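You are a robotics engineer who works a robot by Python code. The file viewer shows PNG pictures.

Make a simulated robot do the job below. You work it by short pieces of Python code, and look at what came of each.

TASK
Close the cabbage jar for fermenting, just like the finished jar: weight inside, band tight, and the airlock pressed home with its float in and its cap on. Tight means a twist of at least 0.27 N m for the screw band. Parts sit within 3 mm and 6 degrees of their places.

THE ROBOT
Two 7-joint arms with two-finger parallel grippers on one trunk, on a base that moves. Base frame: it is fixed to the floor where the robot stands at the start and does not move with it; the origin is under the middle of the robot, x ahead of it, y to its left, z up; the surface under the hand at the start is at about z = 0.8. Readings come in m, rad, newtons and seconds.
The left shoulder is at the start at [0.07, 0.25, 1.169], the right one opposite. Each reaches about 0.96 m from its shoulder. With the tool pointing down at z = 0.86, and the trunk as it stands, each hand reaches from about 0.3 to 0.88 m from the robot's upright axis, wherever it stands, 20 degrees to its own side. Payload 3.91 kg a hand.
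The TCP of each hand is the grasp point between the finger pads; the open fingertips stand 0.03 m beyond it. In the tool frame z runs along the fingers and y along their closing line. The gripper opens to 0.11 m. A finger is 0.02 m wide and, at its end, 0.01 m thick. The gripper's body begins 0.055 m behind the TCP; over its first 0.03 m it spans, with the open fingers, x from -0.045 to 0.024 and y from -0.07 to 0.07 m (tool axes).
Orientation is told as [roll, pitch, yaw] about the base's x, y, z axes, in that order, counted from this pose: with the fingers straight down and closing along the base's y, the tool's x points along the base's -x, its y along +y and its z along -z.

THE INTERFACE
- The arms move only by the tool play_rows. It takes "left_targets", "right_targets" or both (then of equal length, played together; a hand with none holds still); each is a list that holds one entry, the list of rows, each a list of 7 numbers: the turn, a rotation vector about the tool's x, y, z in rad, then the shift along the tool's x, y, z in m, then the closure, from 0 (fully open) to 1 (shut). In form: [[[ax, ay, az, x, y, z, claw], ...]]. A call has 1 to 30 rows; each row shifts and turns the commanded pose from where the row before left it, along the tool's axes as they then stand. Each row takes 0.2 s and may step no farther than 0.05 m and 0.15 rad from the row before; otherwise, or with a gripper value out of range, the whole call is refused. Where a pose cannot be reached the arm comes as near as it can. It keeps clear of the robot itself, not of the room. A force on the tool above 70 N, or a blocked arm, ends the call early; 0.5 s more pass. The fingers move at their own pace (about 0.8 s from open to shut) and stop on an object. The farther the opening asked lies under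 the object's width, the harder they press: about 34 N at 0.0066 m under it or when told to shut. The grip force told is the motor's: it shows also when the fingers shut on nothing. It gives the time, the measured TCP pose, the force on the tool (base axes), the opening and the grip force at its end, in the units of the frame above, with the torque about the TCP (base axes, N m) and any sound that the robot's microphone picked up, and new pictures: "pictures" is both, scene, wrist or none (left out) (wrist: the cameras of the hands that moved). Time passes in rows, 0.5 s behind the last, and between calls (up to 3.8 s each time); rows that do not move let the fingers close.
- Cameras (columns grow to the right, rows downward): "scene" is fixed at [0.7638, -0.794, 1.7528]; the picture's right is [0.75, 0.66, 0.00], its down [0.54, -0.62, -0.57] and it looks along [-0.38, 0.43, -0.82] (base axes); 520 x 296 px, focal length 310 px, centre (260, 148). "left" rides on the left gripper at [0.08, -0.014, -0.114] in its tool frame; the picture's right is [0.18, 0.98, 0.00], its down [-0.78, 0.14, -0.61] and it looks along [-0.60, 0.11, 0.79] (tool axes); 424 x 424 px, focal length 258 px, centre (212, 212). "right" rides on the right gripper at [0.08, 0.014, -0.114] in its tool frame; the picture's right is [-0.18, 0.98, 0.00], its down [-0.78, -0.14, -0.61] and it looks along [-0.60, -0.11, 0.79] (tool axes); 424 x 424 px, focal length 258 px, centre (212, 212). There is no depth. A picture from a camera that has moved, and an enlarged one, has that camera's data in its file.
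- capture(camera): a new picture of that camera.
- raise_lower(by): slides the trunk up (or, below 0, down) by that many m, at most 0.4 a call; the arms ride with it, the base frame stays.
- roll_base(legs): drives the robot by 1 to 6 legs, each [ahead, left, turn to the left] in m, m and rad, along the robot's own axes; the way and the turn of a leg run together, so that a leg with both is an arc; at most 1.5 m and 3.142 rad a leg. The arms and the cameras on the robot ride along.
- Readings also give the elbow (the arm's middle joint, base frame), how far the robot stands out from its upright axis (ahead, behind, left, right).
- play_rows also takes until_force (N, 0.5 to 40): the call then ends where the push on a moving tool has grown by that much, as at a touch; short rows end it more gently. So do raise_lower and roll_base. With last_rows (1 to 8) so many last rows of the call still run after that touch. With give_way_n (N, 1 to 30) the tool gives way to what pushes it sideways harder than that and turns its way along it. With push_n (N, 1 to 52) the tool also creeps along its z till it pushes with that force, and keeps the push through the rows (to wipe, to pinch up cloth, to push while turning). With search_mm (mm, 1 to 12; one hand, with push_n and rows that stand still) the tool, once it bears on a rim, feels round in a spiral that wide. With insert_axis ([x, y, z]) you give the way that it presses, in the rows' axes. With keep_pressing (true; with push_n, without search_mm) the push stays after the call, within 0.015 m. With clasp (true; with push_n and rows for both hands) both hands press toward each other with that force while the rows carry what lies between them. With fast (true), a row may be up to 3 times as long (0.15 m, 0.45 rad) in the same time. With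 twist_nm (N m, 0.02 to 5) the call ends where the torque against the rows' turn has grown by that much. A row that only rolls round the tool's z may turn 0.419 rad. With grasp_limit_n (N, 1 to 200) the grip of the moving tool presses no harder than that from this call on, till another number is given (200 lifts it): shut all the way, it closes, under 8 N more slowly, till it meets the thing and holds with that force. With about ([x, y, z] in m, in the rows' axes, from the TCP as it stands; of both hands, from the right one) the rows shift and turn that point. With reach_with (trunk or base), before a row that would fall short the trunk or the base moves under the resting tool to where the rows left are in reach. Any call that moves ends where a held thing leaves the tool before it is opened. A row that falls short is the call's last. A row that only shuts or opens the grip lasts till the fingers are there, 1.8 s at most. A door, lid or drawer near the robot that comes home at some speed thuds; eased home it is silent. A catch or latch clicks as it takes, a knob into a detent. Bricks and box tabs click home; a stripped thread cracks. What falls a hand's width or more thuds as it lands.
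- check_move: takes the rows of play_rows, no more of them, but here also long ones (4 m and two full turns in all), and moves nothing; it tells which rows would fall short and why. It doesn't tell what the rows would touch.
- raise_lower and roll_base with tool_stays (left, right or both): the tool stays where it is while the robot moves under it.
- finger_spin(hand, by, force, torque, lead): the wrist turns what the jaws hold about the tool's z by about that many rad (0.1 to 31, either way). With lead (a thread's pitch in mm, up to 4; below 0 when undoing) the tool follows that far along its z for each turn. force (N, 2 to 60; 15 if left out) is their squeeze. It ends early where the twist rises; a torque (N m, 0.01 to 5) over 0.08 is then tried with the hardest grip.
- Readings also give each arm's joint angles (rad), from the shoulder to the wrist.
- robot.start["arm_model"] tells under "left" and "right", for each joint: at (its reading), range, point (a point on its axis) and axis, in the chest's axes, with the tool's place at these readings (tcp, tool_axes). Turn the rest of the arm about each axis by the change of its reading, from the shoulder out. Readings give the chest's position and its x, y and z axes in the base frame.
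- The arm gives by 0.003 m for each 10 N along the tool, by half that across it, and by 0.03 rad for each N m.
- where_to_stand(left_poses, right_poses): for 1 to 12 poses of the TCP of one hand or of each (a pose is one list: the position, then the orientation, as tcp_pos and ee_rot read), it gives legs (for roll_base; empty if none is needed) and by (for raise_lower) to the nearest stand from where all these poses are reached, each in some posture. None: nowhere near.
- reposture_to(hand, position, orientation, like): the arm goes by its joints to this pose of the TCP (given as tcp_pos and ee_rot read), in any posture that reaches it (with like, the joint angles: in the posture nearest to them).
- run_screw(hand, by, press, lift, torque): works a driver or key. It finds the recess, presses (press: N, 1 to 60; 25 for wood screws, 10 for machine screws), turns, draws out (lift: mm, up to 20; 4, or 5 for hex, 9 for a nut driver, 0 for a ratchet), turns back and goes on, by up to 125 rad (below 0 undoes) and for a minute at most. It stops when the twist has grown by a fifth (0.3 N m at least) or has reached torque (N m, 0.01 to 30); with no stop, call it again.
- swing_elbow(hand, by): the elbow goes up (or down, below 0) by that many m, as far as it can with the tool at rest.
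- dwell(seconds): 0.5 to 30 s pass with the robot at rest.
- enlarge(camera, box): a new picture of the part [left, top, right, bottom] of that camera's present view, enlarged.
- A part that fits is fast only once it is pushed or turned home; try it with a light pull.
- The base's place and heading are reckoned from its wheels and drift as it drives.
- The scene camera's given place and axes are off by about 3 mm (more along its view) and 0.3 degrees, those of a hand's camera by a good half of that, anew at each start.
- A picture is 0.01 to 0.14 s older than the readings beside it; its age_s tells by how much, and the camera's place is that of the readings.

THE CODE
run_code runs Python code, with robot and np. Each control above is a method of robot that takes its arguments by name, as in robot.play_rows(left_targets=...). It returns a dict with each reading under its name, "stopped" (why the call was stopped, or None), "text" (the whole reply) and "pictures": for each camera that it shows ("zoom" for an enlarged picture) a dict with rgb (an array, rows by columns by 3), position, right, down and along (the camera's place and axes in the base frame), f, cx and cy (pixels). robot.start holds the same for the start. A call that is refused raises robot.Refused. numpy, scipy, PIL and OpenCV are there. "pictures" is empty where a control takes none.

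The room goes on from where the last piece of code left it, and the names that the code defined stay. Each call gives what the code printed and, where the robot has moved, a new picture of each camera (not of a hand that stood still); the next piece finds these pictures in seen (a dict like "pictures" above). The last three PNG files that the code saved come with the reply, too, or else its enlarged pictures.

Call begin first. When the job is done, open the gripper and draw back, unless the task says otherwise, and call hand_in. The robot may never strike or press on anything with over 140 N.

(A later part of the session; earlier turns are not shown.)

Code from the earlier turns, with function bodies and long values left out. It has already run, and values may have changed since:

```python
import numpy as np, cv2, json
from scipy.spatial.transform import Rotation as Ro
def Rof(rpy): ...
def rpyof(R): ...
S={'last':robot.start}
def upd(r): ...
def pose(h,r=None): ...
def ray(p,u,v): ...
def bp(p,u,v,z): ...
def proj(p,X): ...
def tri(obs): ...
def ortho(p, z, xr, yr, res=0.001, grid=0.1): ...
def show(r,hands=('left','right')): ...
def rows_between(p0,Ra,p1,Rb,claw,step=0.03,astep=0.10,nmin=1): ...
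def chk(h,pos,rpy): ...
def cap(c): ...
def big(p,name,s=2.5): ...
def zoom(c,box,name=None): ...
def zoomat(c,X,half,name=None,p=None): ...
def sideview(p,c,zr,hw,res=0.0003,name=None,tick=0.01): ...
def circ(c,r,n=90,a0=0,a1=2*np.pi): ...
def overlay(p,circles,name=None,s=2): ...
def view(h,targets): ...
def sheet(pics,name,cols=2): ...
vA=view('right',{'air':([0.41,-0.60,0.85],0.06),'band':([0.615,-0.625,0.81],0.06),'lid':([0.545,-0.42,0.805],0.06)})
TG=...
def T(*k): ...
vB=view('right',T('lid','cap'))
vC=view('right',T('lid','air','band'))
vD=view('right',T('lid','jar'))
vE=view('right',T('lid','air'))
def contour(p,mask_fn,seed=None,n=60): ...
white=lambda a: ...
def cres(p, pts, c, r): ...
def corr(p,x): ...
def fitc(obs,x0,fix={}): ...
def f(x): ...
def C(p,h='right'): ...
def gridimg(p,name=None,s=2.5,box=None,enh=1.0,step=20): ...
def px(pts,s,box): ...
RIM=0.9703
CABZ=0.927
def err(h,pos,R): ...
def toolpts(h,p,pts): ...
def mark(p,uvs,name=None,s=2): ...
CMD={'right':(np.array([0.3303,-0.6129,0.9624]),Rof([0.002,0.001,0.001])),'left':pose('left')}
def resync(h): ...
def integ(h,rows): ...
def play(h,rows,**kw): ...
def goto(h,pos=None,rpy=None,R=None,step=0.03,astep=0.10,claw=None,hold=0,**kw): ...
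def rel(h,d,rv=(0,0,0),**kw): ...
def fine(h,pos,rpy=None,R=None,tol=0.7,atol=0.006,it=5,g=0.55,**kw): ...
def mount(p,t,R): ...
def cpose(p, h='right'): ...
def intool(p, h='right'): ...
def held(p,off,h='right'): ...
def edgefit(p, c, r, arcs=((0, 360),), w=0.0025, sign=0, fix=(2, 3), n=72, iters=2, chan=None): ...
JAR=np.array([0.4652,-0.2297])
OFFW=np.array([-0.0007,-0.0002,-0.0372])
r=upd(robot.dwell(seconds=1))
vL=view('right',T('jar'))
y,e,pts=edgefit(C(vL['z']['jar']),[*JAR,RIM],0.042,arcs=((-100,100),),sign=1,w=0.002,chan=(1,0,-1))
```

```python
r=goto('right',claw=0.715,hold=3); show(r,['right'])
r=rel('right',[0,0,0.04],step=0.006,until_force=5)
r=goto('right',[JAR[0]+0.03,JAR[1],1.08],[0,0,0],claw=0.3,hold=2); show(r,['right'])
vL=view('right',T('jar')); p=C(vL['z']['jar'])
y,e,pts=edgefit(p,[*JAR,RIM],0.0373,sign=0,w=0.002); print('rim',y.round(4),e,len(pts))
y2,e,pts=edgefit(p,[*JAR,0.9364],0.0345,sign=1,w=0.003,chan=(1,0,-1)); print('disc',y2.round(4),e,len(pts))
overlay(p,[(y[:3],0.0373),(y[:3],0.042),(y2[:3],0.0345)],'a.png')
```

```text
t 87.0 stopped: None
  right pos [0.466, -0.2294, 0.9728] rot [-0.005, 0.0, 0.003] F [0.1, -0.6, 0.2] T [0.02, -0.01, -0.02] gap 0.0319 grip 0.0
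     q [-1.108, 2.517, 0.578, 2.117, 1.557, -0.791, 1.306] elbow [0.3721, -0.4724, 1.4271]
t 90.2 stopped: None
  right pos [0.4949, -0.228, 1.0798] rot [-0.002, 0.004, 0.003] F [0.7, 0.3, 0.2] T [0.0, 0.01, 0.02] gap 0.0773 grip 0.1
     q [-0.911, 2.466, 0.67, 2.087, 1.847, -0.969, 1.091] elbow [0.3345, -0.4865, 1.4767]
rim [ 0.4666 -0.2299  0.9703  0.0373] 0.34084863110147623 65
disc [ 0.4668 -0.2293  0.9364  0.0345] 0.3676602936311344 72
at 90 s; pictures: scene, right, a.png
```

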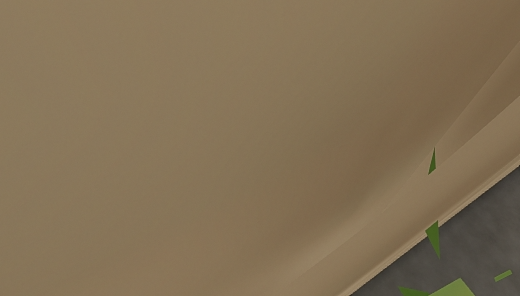

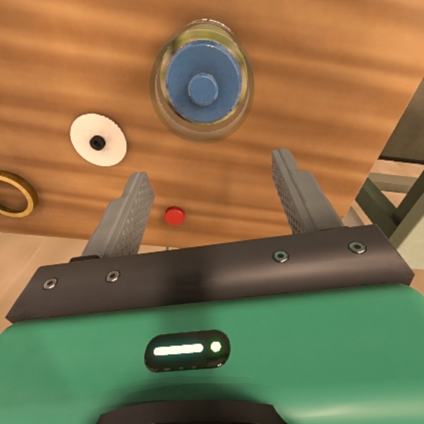

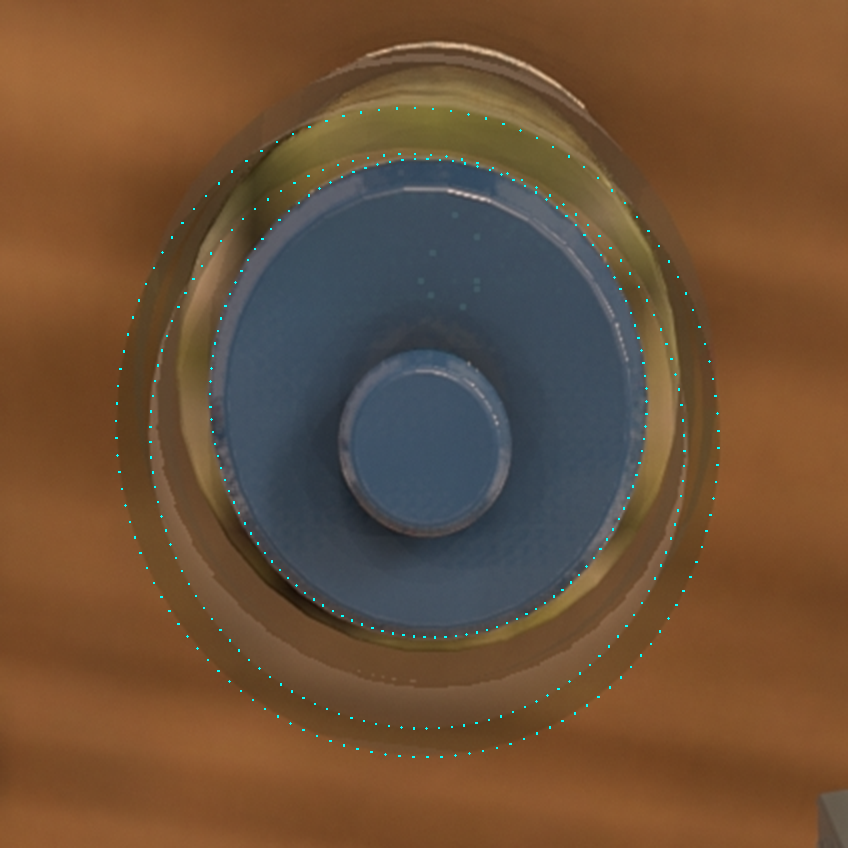

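```python
JAR=np.array([0.4655,-0.2296]); LID=np.array([0.5443,-0.4162])
dark=lambda a:(a.sum(-1)<190)
obs=[]
for v in (vB,vC,vD,vE,vA):
    p=C(v['z']['lid']); d=LID-p['position'][:2]; a=np.degrees(np.arctan2(d[1],d[0]))
    y,e,pts=edgefit(p,[*LID,0.8165],0.0107,arcs=((a-80,a+80),),sign=1,w=0.003); obs.append((p,pts))
yg=fitc(obs,[*LID,0.8165,0.0107]);print('grommet top',yg)
r=goto('right',[LID[0],LID[1],1.08],[0,0,0],claw=0.6)
r=goto('right',[LID[0],LID[1],0.87],[0,0,0],hold=2); show(r,['right'])
TG['lid']=([*LID,0.805],0.048)
vM=view('right',T('lid')); p=C(vM['z']['lid'])
y,e,pts=edgefit(p,[*LID,0.8050],0.0423,arcs=((100,260),(-25,25)),sign=-1,w=0.003,chan=(0,0,1)); print('lid',y.round(4),e,len(pts)); print(cpose(vM['p'])[0])
overlay(p,[(y[:3],0.0423),([*y[:2],yg[0][2]],yg[0][3])],'a.png')
```

```text
grommet top (array([ 0.5442785 , -0.41638012,  0.81551105,  0.01093707]), np.float64(0.3467644629185831))
cmd/measured differ [-0.0013 -0.0014 -0.0178]
t 95.4 stopped: None
  right pos [0.5456, -0.4148, 0.8878] rot [0.006, 0.003, 0.005] F [0.5, 0.7, 0.0] T [0.05, -0.03, -0.01] gap 0.044 grip 0.0
     q [-1.152, 2.55, 0.143, 1.684, 2.166, -0.438, 0.426] elbow [0.3836, -0.4728, 1.4116]
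lid [ 0.5445 -0.4168  0.805   0.0423] 0.07863602528567015 42
[ 0.54679886 -0.41470291  0.88818021]
at 95 s; pictures: scene, right, a.png
```

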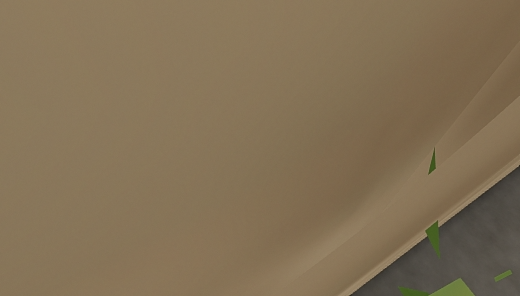

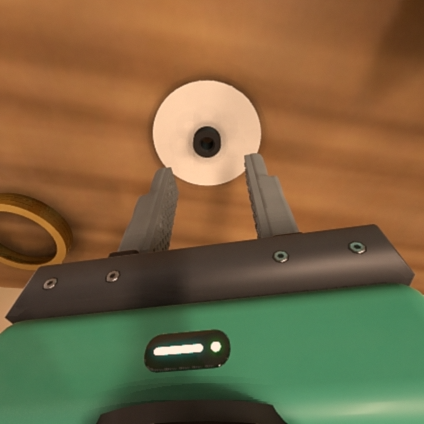

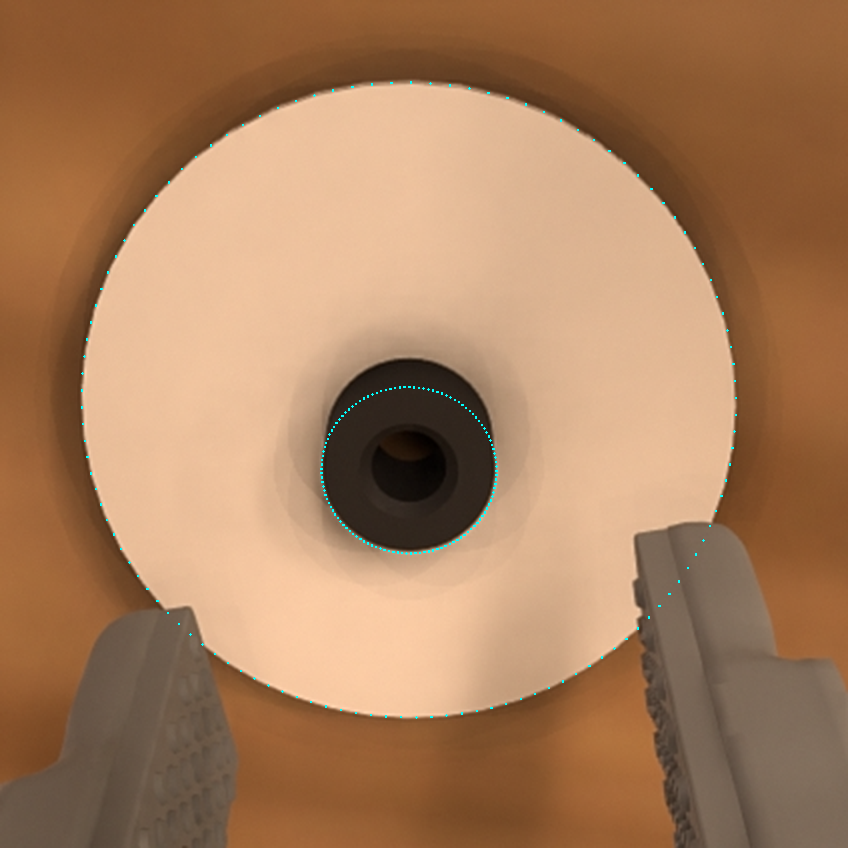

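```python
print(S['last']['text'])
```

```text
clock: 95.4
left_tcp_pos: [0.4198, 0.0196, 1.1532]
left_ee_rot: [-0.003, 0.004, -0.301]
left_wrist_force: [0.1, 0.2, -0.1]
left_wrist_torque: [0.0, 0.03, -0.03]
left_finger_gap: 0.1099
left_grip_force: 0.1
left_joint angles: [1.653, 0.408, -1.508, 2.101, -1.456, 1.613, -1.744]
left_elbow: [0.4429, 0.39, 1.3254]
right_tcp_pos: [0.5456, -0.4148, 0.8878]
right_ee_rot: [0.006, 0.003, 0.005]
right_wrist_force: [0.5, 0.7, 0.0]
right_wrist_torque: [0.05, -0.03, -0.01]
right_finger_gap: 0.044
right_grip_force: 0.0
right_joint angles: [-1.152, 2.55, 0.143, 1.684, 2.166, -0.438, 0.426]
right_elbow: [0.3836, -0.4728, 1.4116]
right hand out of reach, approached as far as the arm can: row 8 (row 8: joint 1, 2 at its end (1 is at the shoulder); short by 0.02 m and 0.0 rad)
right joints allow a turn about the tool's z of: [2.618, -3.316]
trunk travel left (down, up): [-0.729, 0.211]
robot x, y, heading: [0.0037, 0.0027, -0.001]
stands out: [0.605, 0.29, 0.453, 0.55]
chest position: [0.0047, -0.0017, 1.2931]
chest axes: [[1.0, 0.0001, -0.0039], [-0.0001, 1.0, 0.0011], [0.0039, -0.0011, 1.0]]
at 95 s; pictures: none, as the robot has not moved
```

```python
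r=rel('right',[0,0,0.06],hold=1); show(r,['right']); print(CMD['right'][0])
r=upd(robot.swing_elbow(hand='right',by=-0.10)); show(r,['right']); print([l for l in r['text'].split('\n') if 'elbow' in l or 'chest pos' in l])
r=upd(robot.raise_lower(by=-0.06,tool_stays='both')); show(r); print(r['chest position'])
resync('right');resync('left')
print(chk('right',[*LID,0.835],[0,0,0]))
```

```text
cmd/measured differ [-0.0041 -0.0027 -0.0168]
t 96.8 stopped: None
  right pos [0.5484, -0.4135, 0.9468] rot [0.005, 0.002, 0.003] F [-0.2, 0.5, -0.1] T [0.0, 0.0, 0.03] gap 0.044 grip 0.1
     q [-1.025, 2.426, 0.234, 1.754, 2.016, -0.621, 0.511] elbow [0.3406, -0.5092, 1.4348]
[ 0.5443 -0.4162  0.93  ]
t 97.9 stopped: None
  right pos [0.5486, -0.4131, 0.9468] rot [0.005, 0.002, 0.003] F [-1.1, -0.1, -0.3] T [0.04, 0.06, 0.0] gap 0.044 grip 0.0
     q [-1.129, 2.244, 0.487, 1.752, 1.775, -0.819, 0.616] elbow [0.3093, -0.5608, 1.3904]
['left_elbow: [0.4455, 0.3887, 1.3267]', 'right_elbow: [0.3093, -0.5608, 1.3904]', 'chest position: [0.0051, -0.0029, 1.2955]']
t 99.5 stopped: None
  left pos [0.4201, 0.0194, 1.1525] rot [-0.005, 0.004, -0.301] F [0.0, -1.0, -0.2] T [0.02, -0.02, -0.02] gap 0.1099 grip 0.1
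     q [1.738, 0.403, -1.431, 2.066, -1.333, 1.672, -1.754] elbow [0.4428, 0.3887, 1.3006]
  right pos [0.5471, -0.4135, 0.9478] rot [0.005, 0.0, 0.005] F [0.0, 0.6, -1.5] T [0.03, 0.02, -0.02] gap 0.044 grip 0.0
     q [-0.984, 2.206, 0.48, 1.803, 1.822, -0.93, 0.59] elbow [0.2861, -0.5652, 1.3544]
[0.0047, -0.0019, 1.2358]
every row is in reach
at 99 s; pictures: scene, right
```

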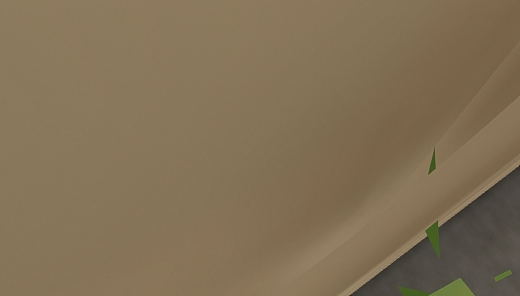

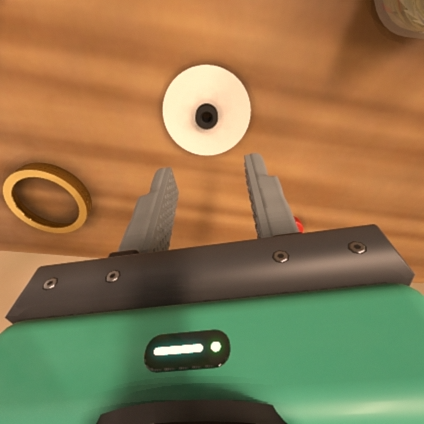

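```python
STD=('clock','left_','right_','trunk travel','robot x','stands out','chest ','right joints allow','left joints allow')
def upd(r):
    S['last']=r
    for l in r['text'].split('\n'):
        if l and not l.startswith(STD): print('  >>',l)
    return r
def play(h,rows,**kw):
    r=None
    for i in range(0,len(rows),30):
        r=upd(robot.play_rows(**{h+'_targets':[rows[i:i+30]]},**kw))
        integ(h,rows[i:i+30])
        if r['stopped'] or 'push_n' in kw or 'give_way_n' in kw or 'out of reach' in r['text']: resync(h)
        elif np.linalg.norm(CMD[h][0]-pose(h)[0])>0.006: print('cmd/measured differ',(CMD[h][0]-pose(h)[0]).round(4))
        if r['stopped']: break
    return r
r=upd(robot.raise_lower(by=-0.05,tool_stays='both')); resync('right');resync('left')
r=goto('right',[*LID,0.88],[0,0,0],claw=0.65)
r=goto('right',[*LID,0.853],[0,0,0],step=0.01,hold=2); show(r,['right'])
def lookat(name,z,rad,arcs,sign,chan=None,w=0.003,c=None,h='right',zr=None,fix=(2,3)):
    p0=zoomat(h,[*c,z],max(36,(zr or rad*1.25)/((np.array([*c,z])-cap(h)['position'])@cap(h)['along'])*258))
    p=C(p0,h); y,e,pts=edgefit(p,[*c,z],rad,arcs=arcs,sign=sign,w=w,chan=chan,fix=fix)
    t,R=cpose(p0,h); print(name,y.round(4),'rms',round(e,2),len(pts),'| tcp',t.round(4),rpyof(R).round(3),'target-tcp mm',((y[:2]-t[:2])*1000).round(1))
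    return y,p0,p
y,p0,p=lookat('lid',0.805,0.0423,((110,250),(-20,20)),-1,(0,0,1),c=LID)
overlay(p,[(y[:3],0.0423),([*y[:2],0.8155],0.0109)],'a.png')
```

```text
t 103.2 stopped: None
  right pos [0.5472, -0.4173, 0.8517] rot [-0.001, 0.001, -0.003] F [0.0, 0.4, -0.2] T [-0.02, 0.0, 0.01] gap 0.0392 grip 0.1
     q [-1.052, 2.267, 0.417, 1.768, 1.827, -0.808, 0.6] elbow [0.307, -0.5543, 1.2973]
lid [ 0.5431 -0.416   0.805   0.0423] rms 0.13 36 | tcp [ 0.5465 -0.4159  0.8524] [ 0.     0.002 -0.004] target-tcp mm [-3.4 -0. ]
at 103 s; pictures: scene, right, a.png
```

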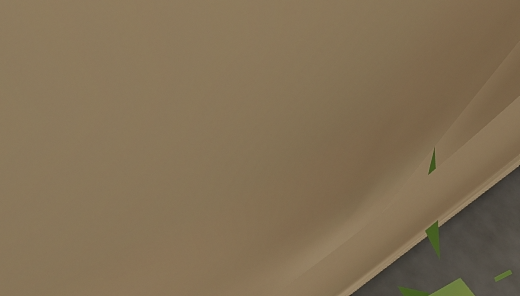

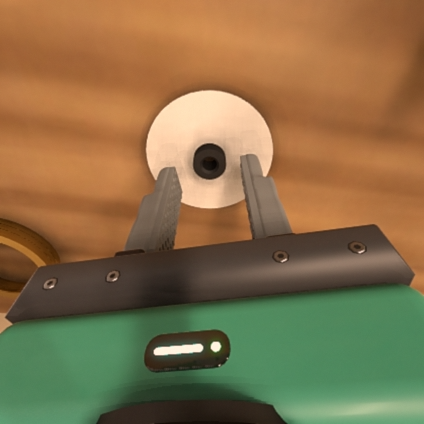

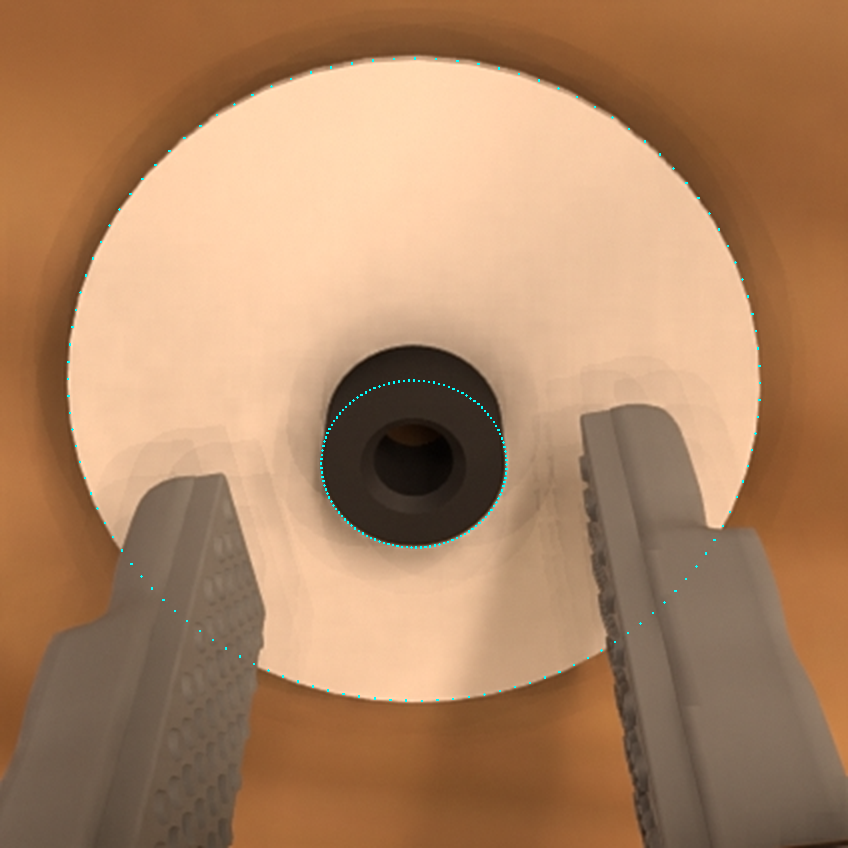

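```python
r=rel('right',[-0.003,0,-0.008],step=0.004,hold=1)
y,p0,p=lookat('lid',0.805,0.0423,((110,250),(-20,20)),-1,(0,0,1),c=LID)
r=rel('right',[0,0,-0.014],step=0.0015,until_force=3); show(r,['right'])
ZT=r['right_tcp_pos'][2]
r=rel('right',[0,0,0.0012],hold=1); show(r,['right'])
y,p0,p=lookat('lid',0.805,0.0423,((110,250),(-20,20)),-1,(0,0,1),c=LID)
overlay(p,[(y[:3],0.0423),([*y[:2],0.8155],0.0109)],'a.png')
```

```text
lid [ 0.5435 -0.4157  0.805   0.0423] rms 0.2 36 | tcp [ 0.5434 -0.4151  0.8452] [-0.001  0.001 -0.005] target-tcp mm [ 0.2 -0.6]
  >> stopped in row 9 (right hand): the force on the tool changed by as much as was asked; the commanded pose now lies on the row's line, as far along as the tool got
t 106.3 stopped: stopped in row 9 (right hand): the force on the tool changed by as much as was asked; the commanded pose now lies on the row's line, as far along as the tool got
  right pos [0.5429, -0.4163, 0.8359] rot [-0.001, -0.001, -0.003] F [-0.4, -0.3, 1.0] T [0.0, 0.05, 0.0] gap 0.0392 grip 0.1
     q [-1.087, 2.274, 0.414, 1.765, 1.806, -0.775, 0.618] elbow [0.3141, -0.5499, 1.2916]
t 106.8 stopped: None
  right pos [0.543, -0.4165, 0.8364] rot [-0.001, 0.001, -0.003] F [-0.5, -0.2, 0.4] T [0.03, 0.01, -0.01] gap 0.0392 grip 0.0
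     q [-1.086, 2.274, 0.414, 1.765, 1.808, -0.777, 0.616] elbow [0.3154, -0.5529, 1.2881]
lid [ 0.5431 -0.4148  0.805   0.0423] rms 0.15 36 | tcp [ 0.5433 -0.4146  0.8366] [ 0.001  0.002 -0.003] target-tcp mm [-0.2 -0.2]
at 107 s; pictures: scene, right, a.png
```

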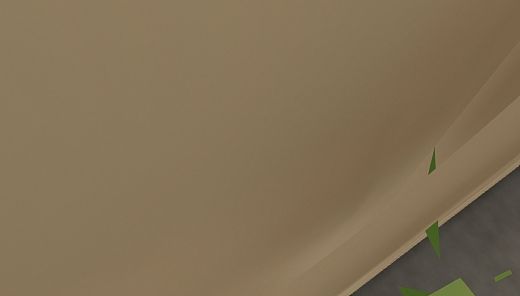

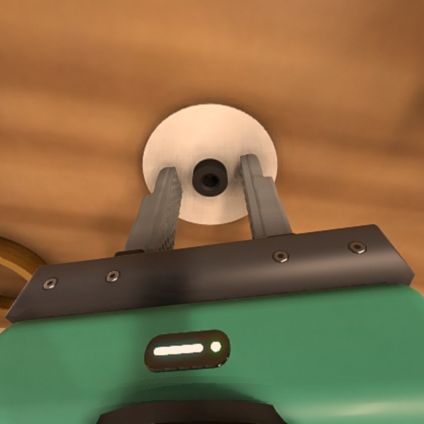

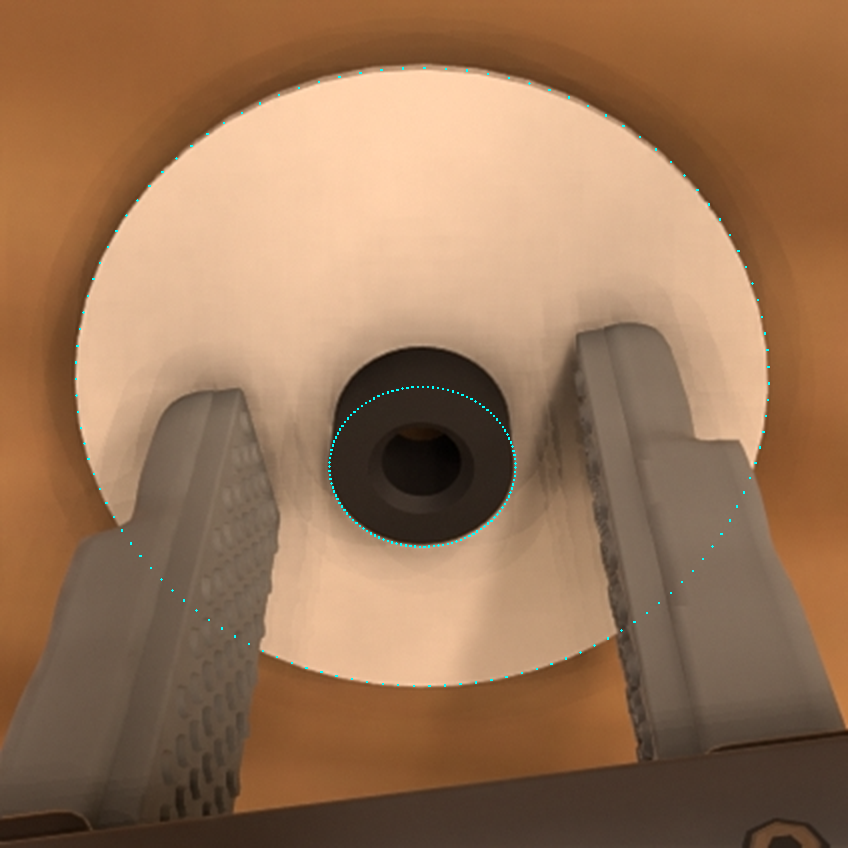

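```python
r=goto('right',claw=1.0,hold=3,grasp_limit_n=20); show(r,['right'])
r=rel('right',[0,0,0.04],step=0.01,hold=2); show(r,['right'])
z=zoom('right',[130,85,290,245]); zt=intool(z)
yl,e,pts=edgefit(zt,[0,0,-0.0315],0.0423,arcs=((100,260),(-15,15)),sign=-1,chan=(0,0,1),fix=(3,)); print(yl.round(4),e,len(pts))
yl2,e,pts=edgefit(zt,[0,0,-0.0315],0.0423,arcs=((100,260),(-15,15)),sign=-1,chan=(0,0,1),fix=(2,)); print(yl2.round(4),e,len(pts))
overlay(zt,[(yl[:3],0.0423),([*yl[:2],yl[2]+0.0105],0.0109)],'a.png')
```

```text
t 108.4 stopped: None
  right pos [0.5428, -0.4168, 0.8375] rot [-0.002, -0.001, -0.003] F [0.3, -0.3, -0.6] T [-0.01, -0.04, 0.03] gap 0.0209 grip 18.0
     q [-1.084, 2.274, 0.412, 1.766, 1.805, -0.777, 0.618] elbow [0.3112, -0.551, 1.2898]
t 109.9 stopped: None
  right pos [0.5419, -0.4159, 0.8773] rot [-0.001, 0.001, -0.004] F [0.7, -0.1, -1.0] T [-0.01, 0.01, -0.02] gap 0.0209 grip 17.6
     q [-0.984, 2.246, 0.408, 1.806, 1.833, -0.853, 0.604] elbow [0.2942, -0.5563, 1.3098]
[ 0.0006 -0.0004 -0.0323  0.0423] 0.178740729681753 38
[ 0.0001 -0.0003 -0.0315  0.0421] 0.17943184884984661 38
at 110 s; pictures: scene, right, a.png
```

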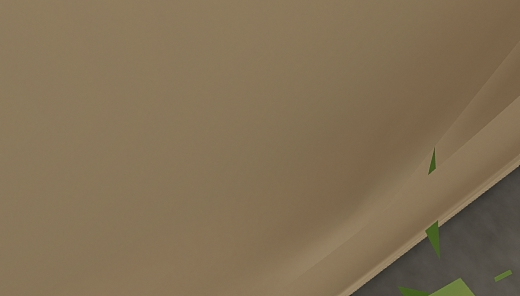

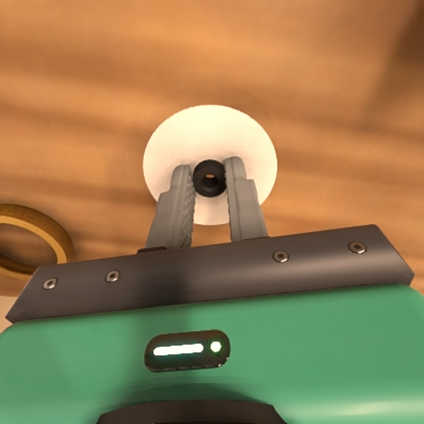

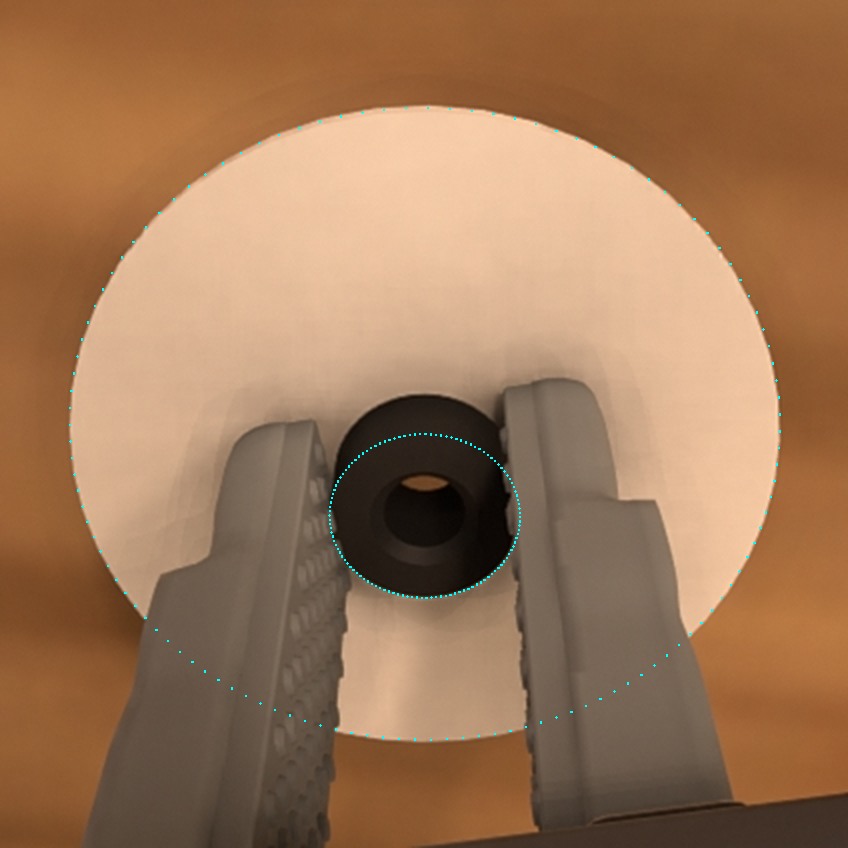

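```python
OFFL=np.array([0.0003,-0.0003,-0.0318])
r=goto('right',[*LID,1.06],[0,0,0])
r=goto('right',[JAR[0]+0.02,JAR[1],1.06],[0,0,0],hold=1); show(r,['right'])
LV=[0.405,-0.06,1.0]; LVR=[0,-0.95,-1.25]
print(chk('left',LV,LVR))
```

```text
t 113.9 stopped: None
  right pos [0.486, -0.2282, 1.0591] rot [-0.001, -0.001, -0.003] F [-0.6, -0.4, 0.4] T [0.03, -0.01, 0.05] gap 0.0209 grip 18.0
     q [-0.745, 2.409, 0.75, 2.103, 2.009, -1.141, 1.028] elbow [0.2891, -0.5078, 1.3976]
every row is in reach
at 114 s; pictures: scene, right
```

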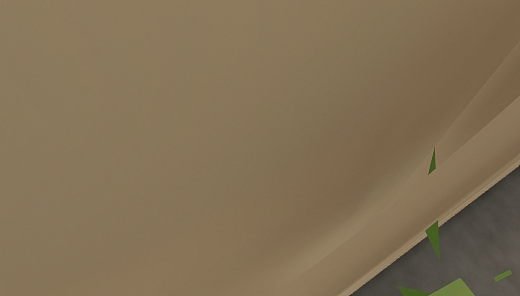

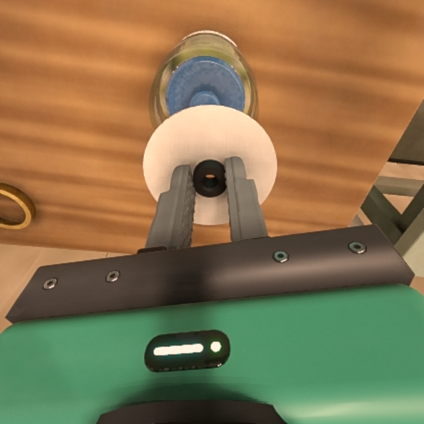

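```python
r=goto('left',LV,LVR,hold=2); show(r)
pL=cap('left')
zL=zoomat('left',[*JAR,0.99],65,p=pL)
sideview(zL,JAR,(0.91,1.07),0.08,0.0002,'a.png')
```

```text
t 118.0 stopped: None
  left pos [0.4074, -0.059, 1.0] rot [0.0, -0.95, -1.249] F [0.8, -0.1, 1.0] T [0.03, 0.0, -0.02] gap 0.1099 grip 0.0
     q [1.286, 0.585, -1.529, 2.351, -2.375, 0.846, -2.447] elbow [0.4009, 0.4549, 1.0848]
  right pos [0.4863, -0.2277, 1.0591] rot [-0.002, -0.001, -0.003] F [-0.2, -0.3, -0.8] T [0.02, 0.02, 0.0] gap 0.0209 grip 17.7
     q [-0.747, 2.409, 0.75, 2.101, 2.009, -1.141, 1.026] elbow [0.2867, -0.5067, 1.3943]
at 118 s; pictures: scene, left, a.png
```

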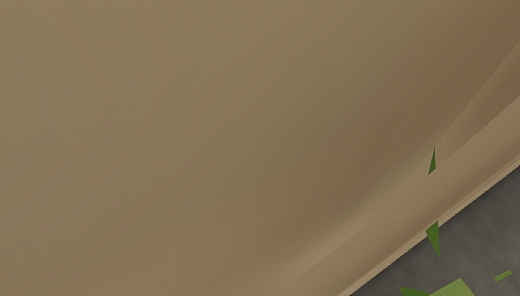

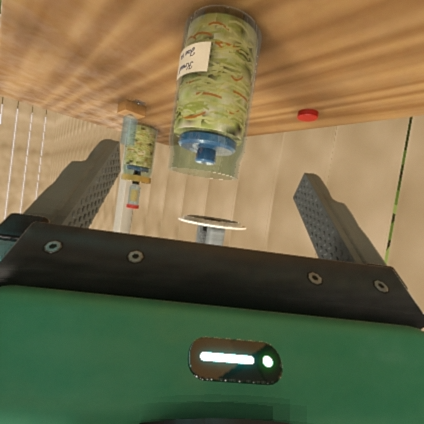

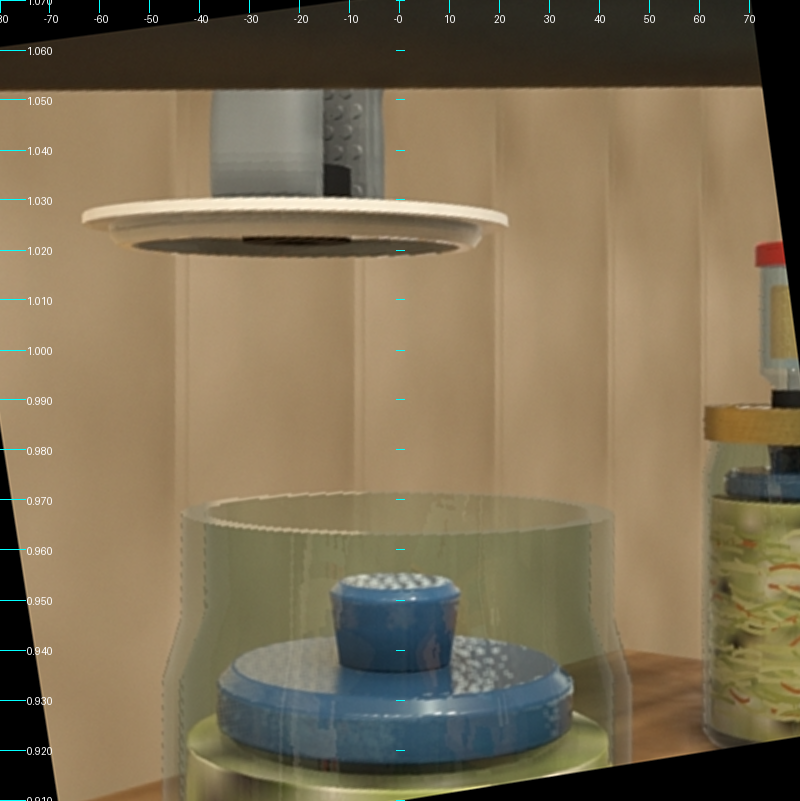

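```python
r=goto('right',[JAR[0]-0.0003,JAR[1]-0.001,1.03],[0,0,0],step=0.01)
r=rel('right',[0,0,-0.014],step=0.005,hold=2); show(r,['right'])
y,p0,p=lookat('rim',RIM,0.042,((120,240),),0,c=JAR,zr=0.055,w=0.002); print('held',held(p0,OFFL).round(4))
overlay(p,[(y[:3],0.042),(y[:3],0.0373),([*y[:2],CABZ],0.0407)],'a.png')
zL=zoomat('left',[*JAR,0.97],55)
sideview(zL,JAR,(0.93,1.02),0.06,0.00013,'b.png')
```

```text
t 120.2 stopped: None
  right pos [0.466, -0.2299, 1.0157] rot [-0.002, -0.001, -0.003] F [-0.7, 0.1, -0.4] T [-0.01, 0.03, -0.04] gap 0.0209 grip 18.3
     q [-0.796, 2.4, 0.703, 2.18, 1.902, -1.058, 1.108] elbow [0.3001, -0.5126, 1.3838]
rim [ 0.4654 -0.2295  0.9703  0.042 ] rms 0.42 16 | tcp [ 0.4651 -0.2278  1.0159] [-0.001  0.    -0.005] target-tcp mm [ 0.4 -1.7]
held [ 0.4654 -0.2282  0.9841]
at 120 s; pictures: scene, right, a.png, b.png
```

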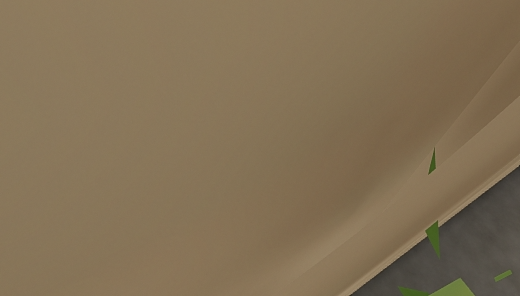

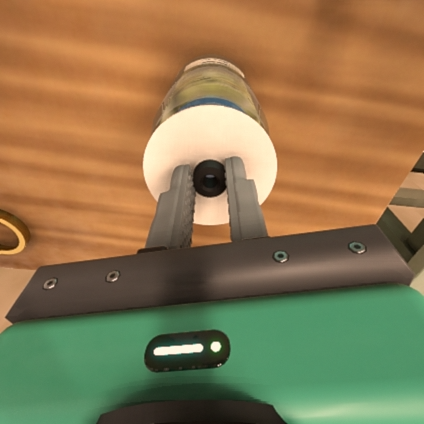

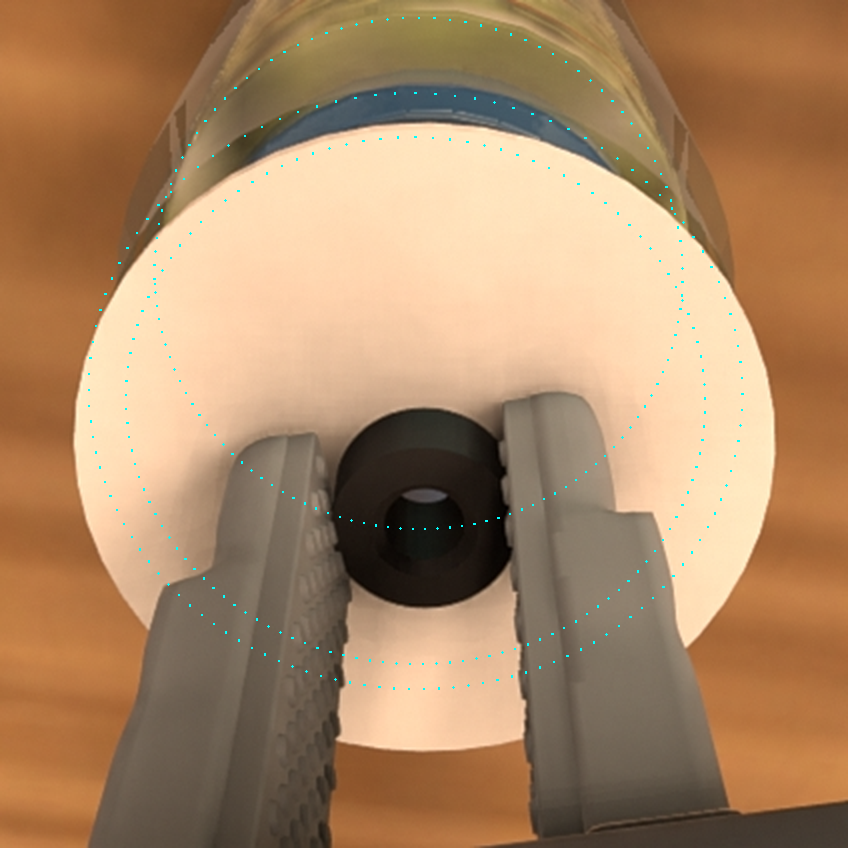

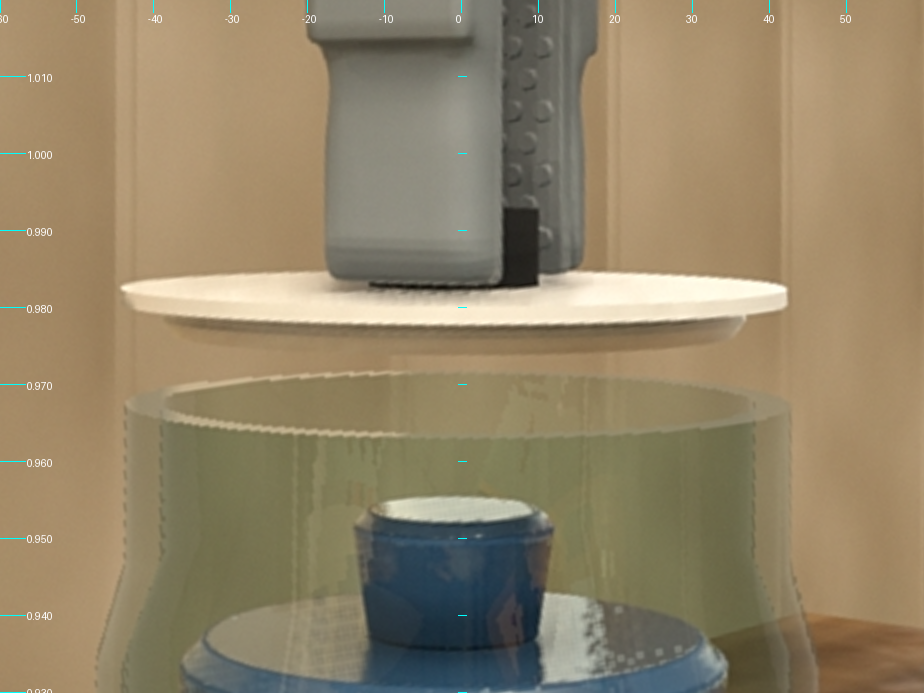

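```python
r=rel('right',[0,-0.0003,-0.018],step=0.0015,until_force=4); show(r,['right'])
r=upd(robot.dwell(seconds=1)); print(r.get('right_mean force'),r['right_tcp_pos'])
zL=zoomat('left',[*JAR,0.97],55)
sideview(zL,JAR,(0.93,1.02),0.06,0.00013,'b.png')
```

```text
>> stopped in row 12 (right hand): the force on the tool changed by as much as was asked; the commanded pose now lies on the row's line, as far along as the tool got
t 123.1 stopped: stopped in row 12 (right hand): the force on the tool changed by as much as was asked; the commanded pose now lies on the row's line, as far along as the tool got
  right pos [0.4647, -0.2295, 1.0034] rot [-0.002, -0.001, -0.003] F [0.6, 0.4, 0.2] T [0.0, 0.01, 0.0] gap 0.0209 grip 18.2
     q [-0.817, 2.409, 0.689, 2.182, 1.874, -1.031, 1.124] elbow [0.3033, -0.5092, 1.3792]
[0.03, -0.09, -0.19] [0.4648, -0.2296, 1.0034]
at 124 s; pictures: scene, right, b.png
```

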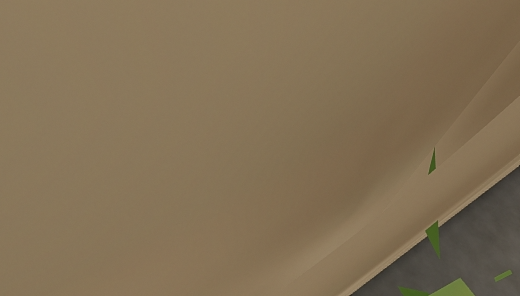

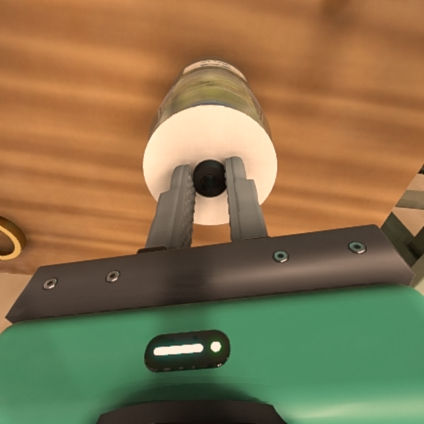

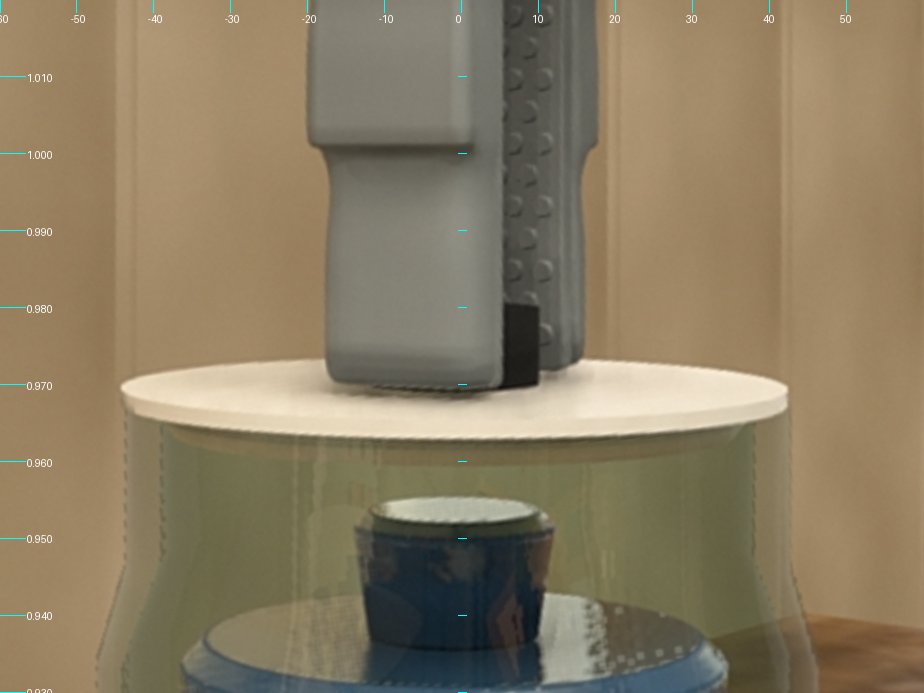

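```python
r=goto('right',claw=0.68,hold=3)
r=rel('right',[0,0,0.02],step=0.005)
r=goto('right',[JAR[0]+0.01,JAR[1],1.06],[0,0,0],claw=0.0,hold=3)
y,p0,p=lookat('lid on jar',0.9718,0.0423,((0,360),),-1,(0,0,1),c=JAR)
zL=zoomat('left',[*JAR,0.97],55); sideview(zL,JAR,(0.93,1.02),0.06,0.00013,'b.png')
r=goto('right',[0.56,-0.50,1.05],[0,0,0])
r=goto('right',[0.61,-0.62,0.93],[0,0,0],hold=2); show(r,['right'])
TG['band']=([0.612,-0.622,0.81],0.052)
vN=view('right',T('band'))
gridimg(vN['z']['band'],'a.png',2.2,None,1.5)
gridimg(vA['z']['band'],'c.png',2.5,(50,70,400,320),1.5)
```

```text
lid on jar [ 0.4656 -0.2286  0.9718  0.0423] rms 0.18 72 | tcp [ 0.4757 -0.2285  1.0587] [0.001 0.005 0.002] target-tcp mm [-10.1  -0.1]
t 133.0 stopped: None
  right pos [0.6125, -0.6211, 0.9294] rot [0.002, 0.004, 0.002] F [0.4, 0.8, 0.2] T [0.0, 0.01, -0.04] gap 0.1096 grip 0.2
     q [-1.065, 2.142, 0.503, 1.211, 2.091, -1.114, -0.061] elbow [0.2717, -0.5823, 1.2764]
at 133 s; pictures: scene, right, b.png, a.png, c.png
```

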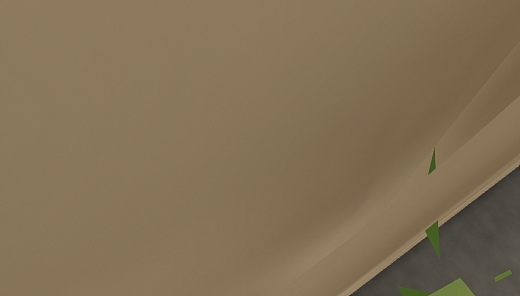

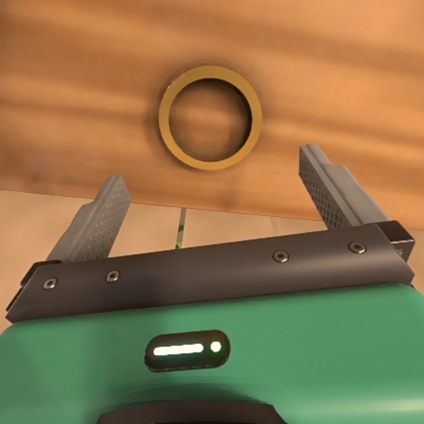

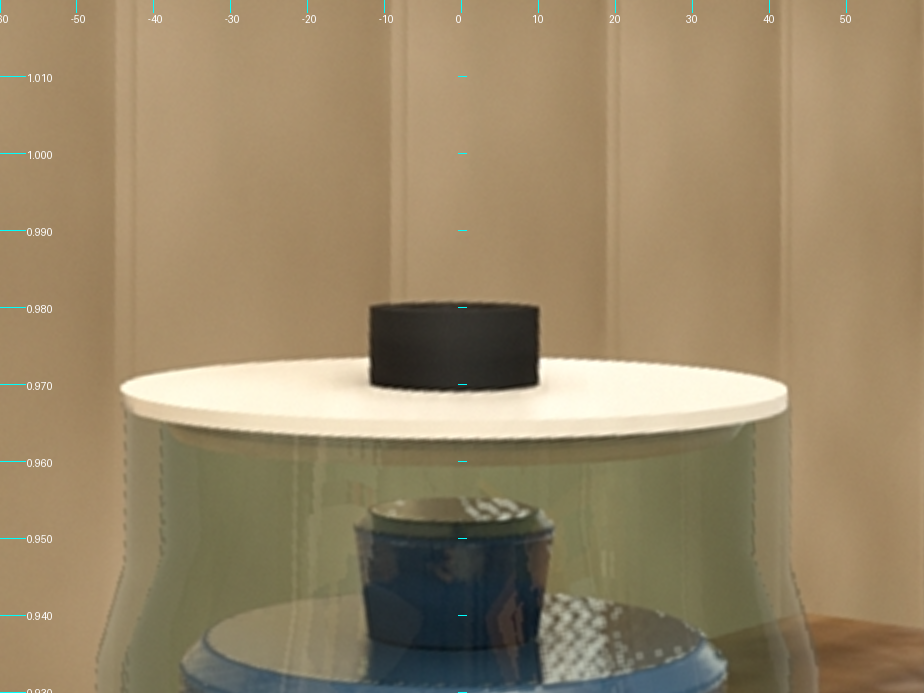

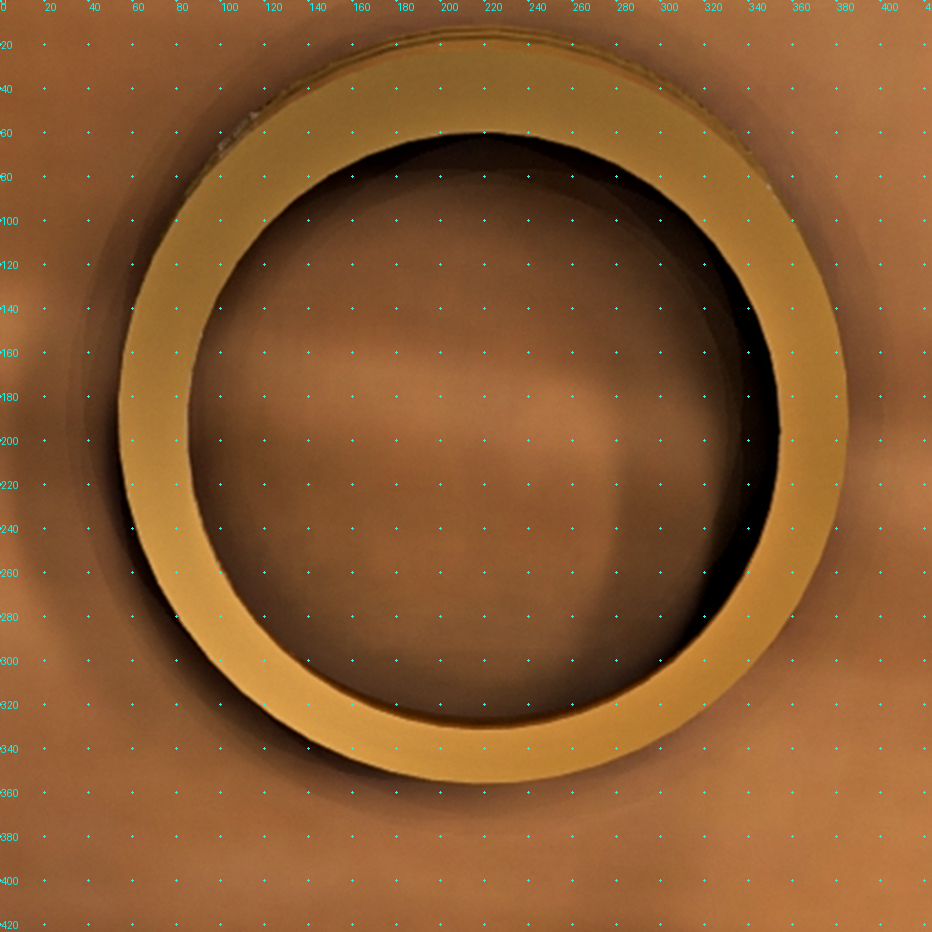

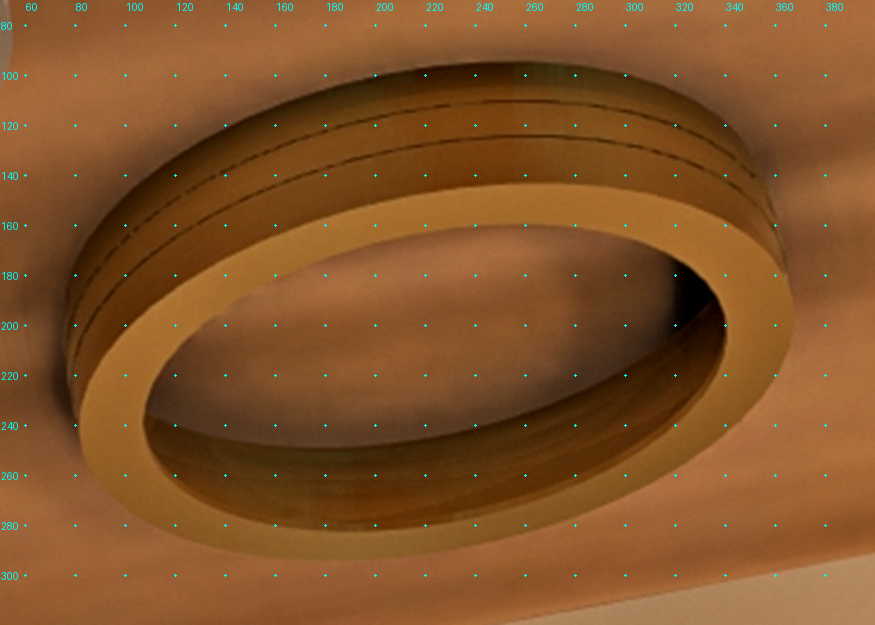

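```python
a=C(vA['z']['band']); b=C(vN['z']['band'])
bi=[(a,px([(143,425),(200,335),(350,256),(530,225),(660,250),(727,330),(650,440),(500,510),(350,531),(220,505)],2.5,(50,70))),
    (b,px([(188,430),(225,285),(330,177),(480,132),(640,177),(745,285),(779,430),(740,575),(630,688),(484,729),(335,688),(225,570)],2.2,(0,0)))]
bo=[(a,px([(79,425),(140,322),(330,222),(540,183),(700,210),(793,320),(720,440),(520,535),(340,560),(160,525)],2.5,(50,70))),
    (b,px([(118,425),(165,250),(848,420),(800,600),(665,738),(484,783),(300,730),(165,595)],2.2,(0,0)))]
bb=[(a,px([(90,230),(200,140),(350,84),(510,62),(640,82),(730,135)],2.5,(50,70)))]
yi=fitc(bi,[0.612,-0.622,0.818,0.037]);print('in',yi)
yo=fitc(bo,[0.612,-0.622,0.818,0.046]);print('out',yo)
ya=fitc(bo[:1],yo[0],{2:yo[0][2]})[0]
print('bottom',fitc(bb,[0,0,0.8,0],{0:ya[0],1:ya[1],3:ya[3]}))
BAND=yo[0][:2]
print(chk('right',[*BAND,0.833],[0,0,0]))
def hold_pose(yaw,pitch,back,z,flip=False):
    R=Rof([0,pitch,yaw])
    if flip: R=R@Ro.from_rotvec([0,0,np.pi]).as_matrix()
    return np.array([*JAR,z])-back*R[:,2],R
for yaw in(-1.25,-1.0):
  for pit in(-1.25,):
    p,R=hold_pose(yaw,pit,0.018,0.885); print(yaw,pit,p.round(3),'cam',(p+R@[0.08,-0.014,-0.114]).round(3),chk('left',p,rpyof(R)))
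```

```text
in (array([ 0.60742302, -0.61744221,  0.81846402,  0.03609401]), np.float64(0.25596618166721824))
out (array([ 0.6075732 , -0.61744771,  0.81846046,  0.04442237]), np.float64(0.28437393195470556))
bottom (array([ 0.60758749, -0.61749874,  0.80105859,  0.04459891]), np.float64(0.46882057426270923))
right hand would fall short: row 2 (row 2: joint 1 at its end (1 is at the shoulder); short by 0.007 m and 0.0 rad; another posture of the arm reaches the last pose; with reach_with the robot looks for a place from which the rows are in reach)
-1.25 -1.25 [ 0.46  -0.213  0.891] cam [ 0.405 -0.091  0.851] every row is in reach
-1.0 -1.25 [ 0.456 -0.215  0.891] cam [ 0.372 -0.111  0.851] left hand would fall short: row 4 (row 4: joint 5, 7 at its end (1 is at the shoulder); short by 0.043 m and 0.087 rad; another posture of the arm reaches the last pose; with reach_with the robot looks for a place from which the rows are in reach)
at 133 s; pictures: scene
```

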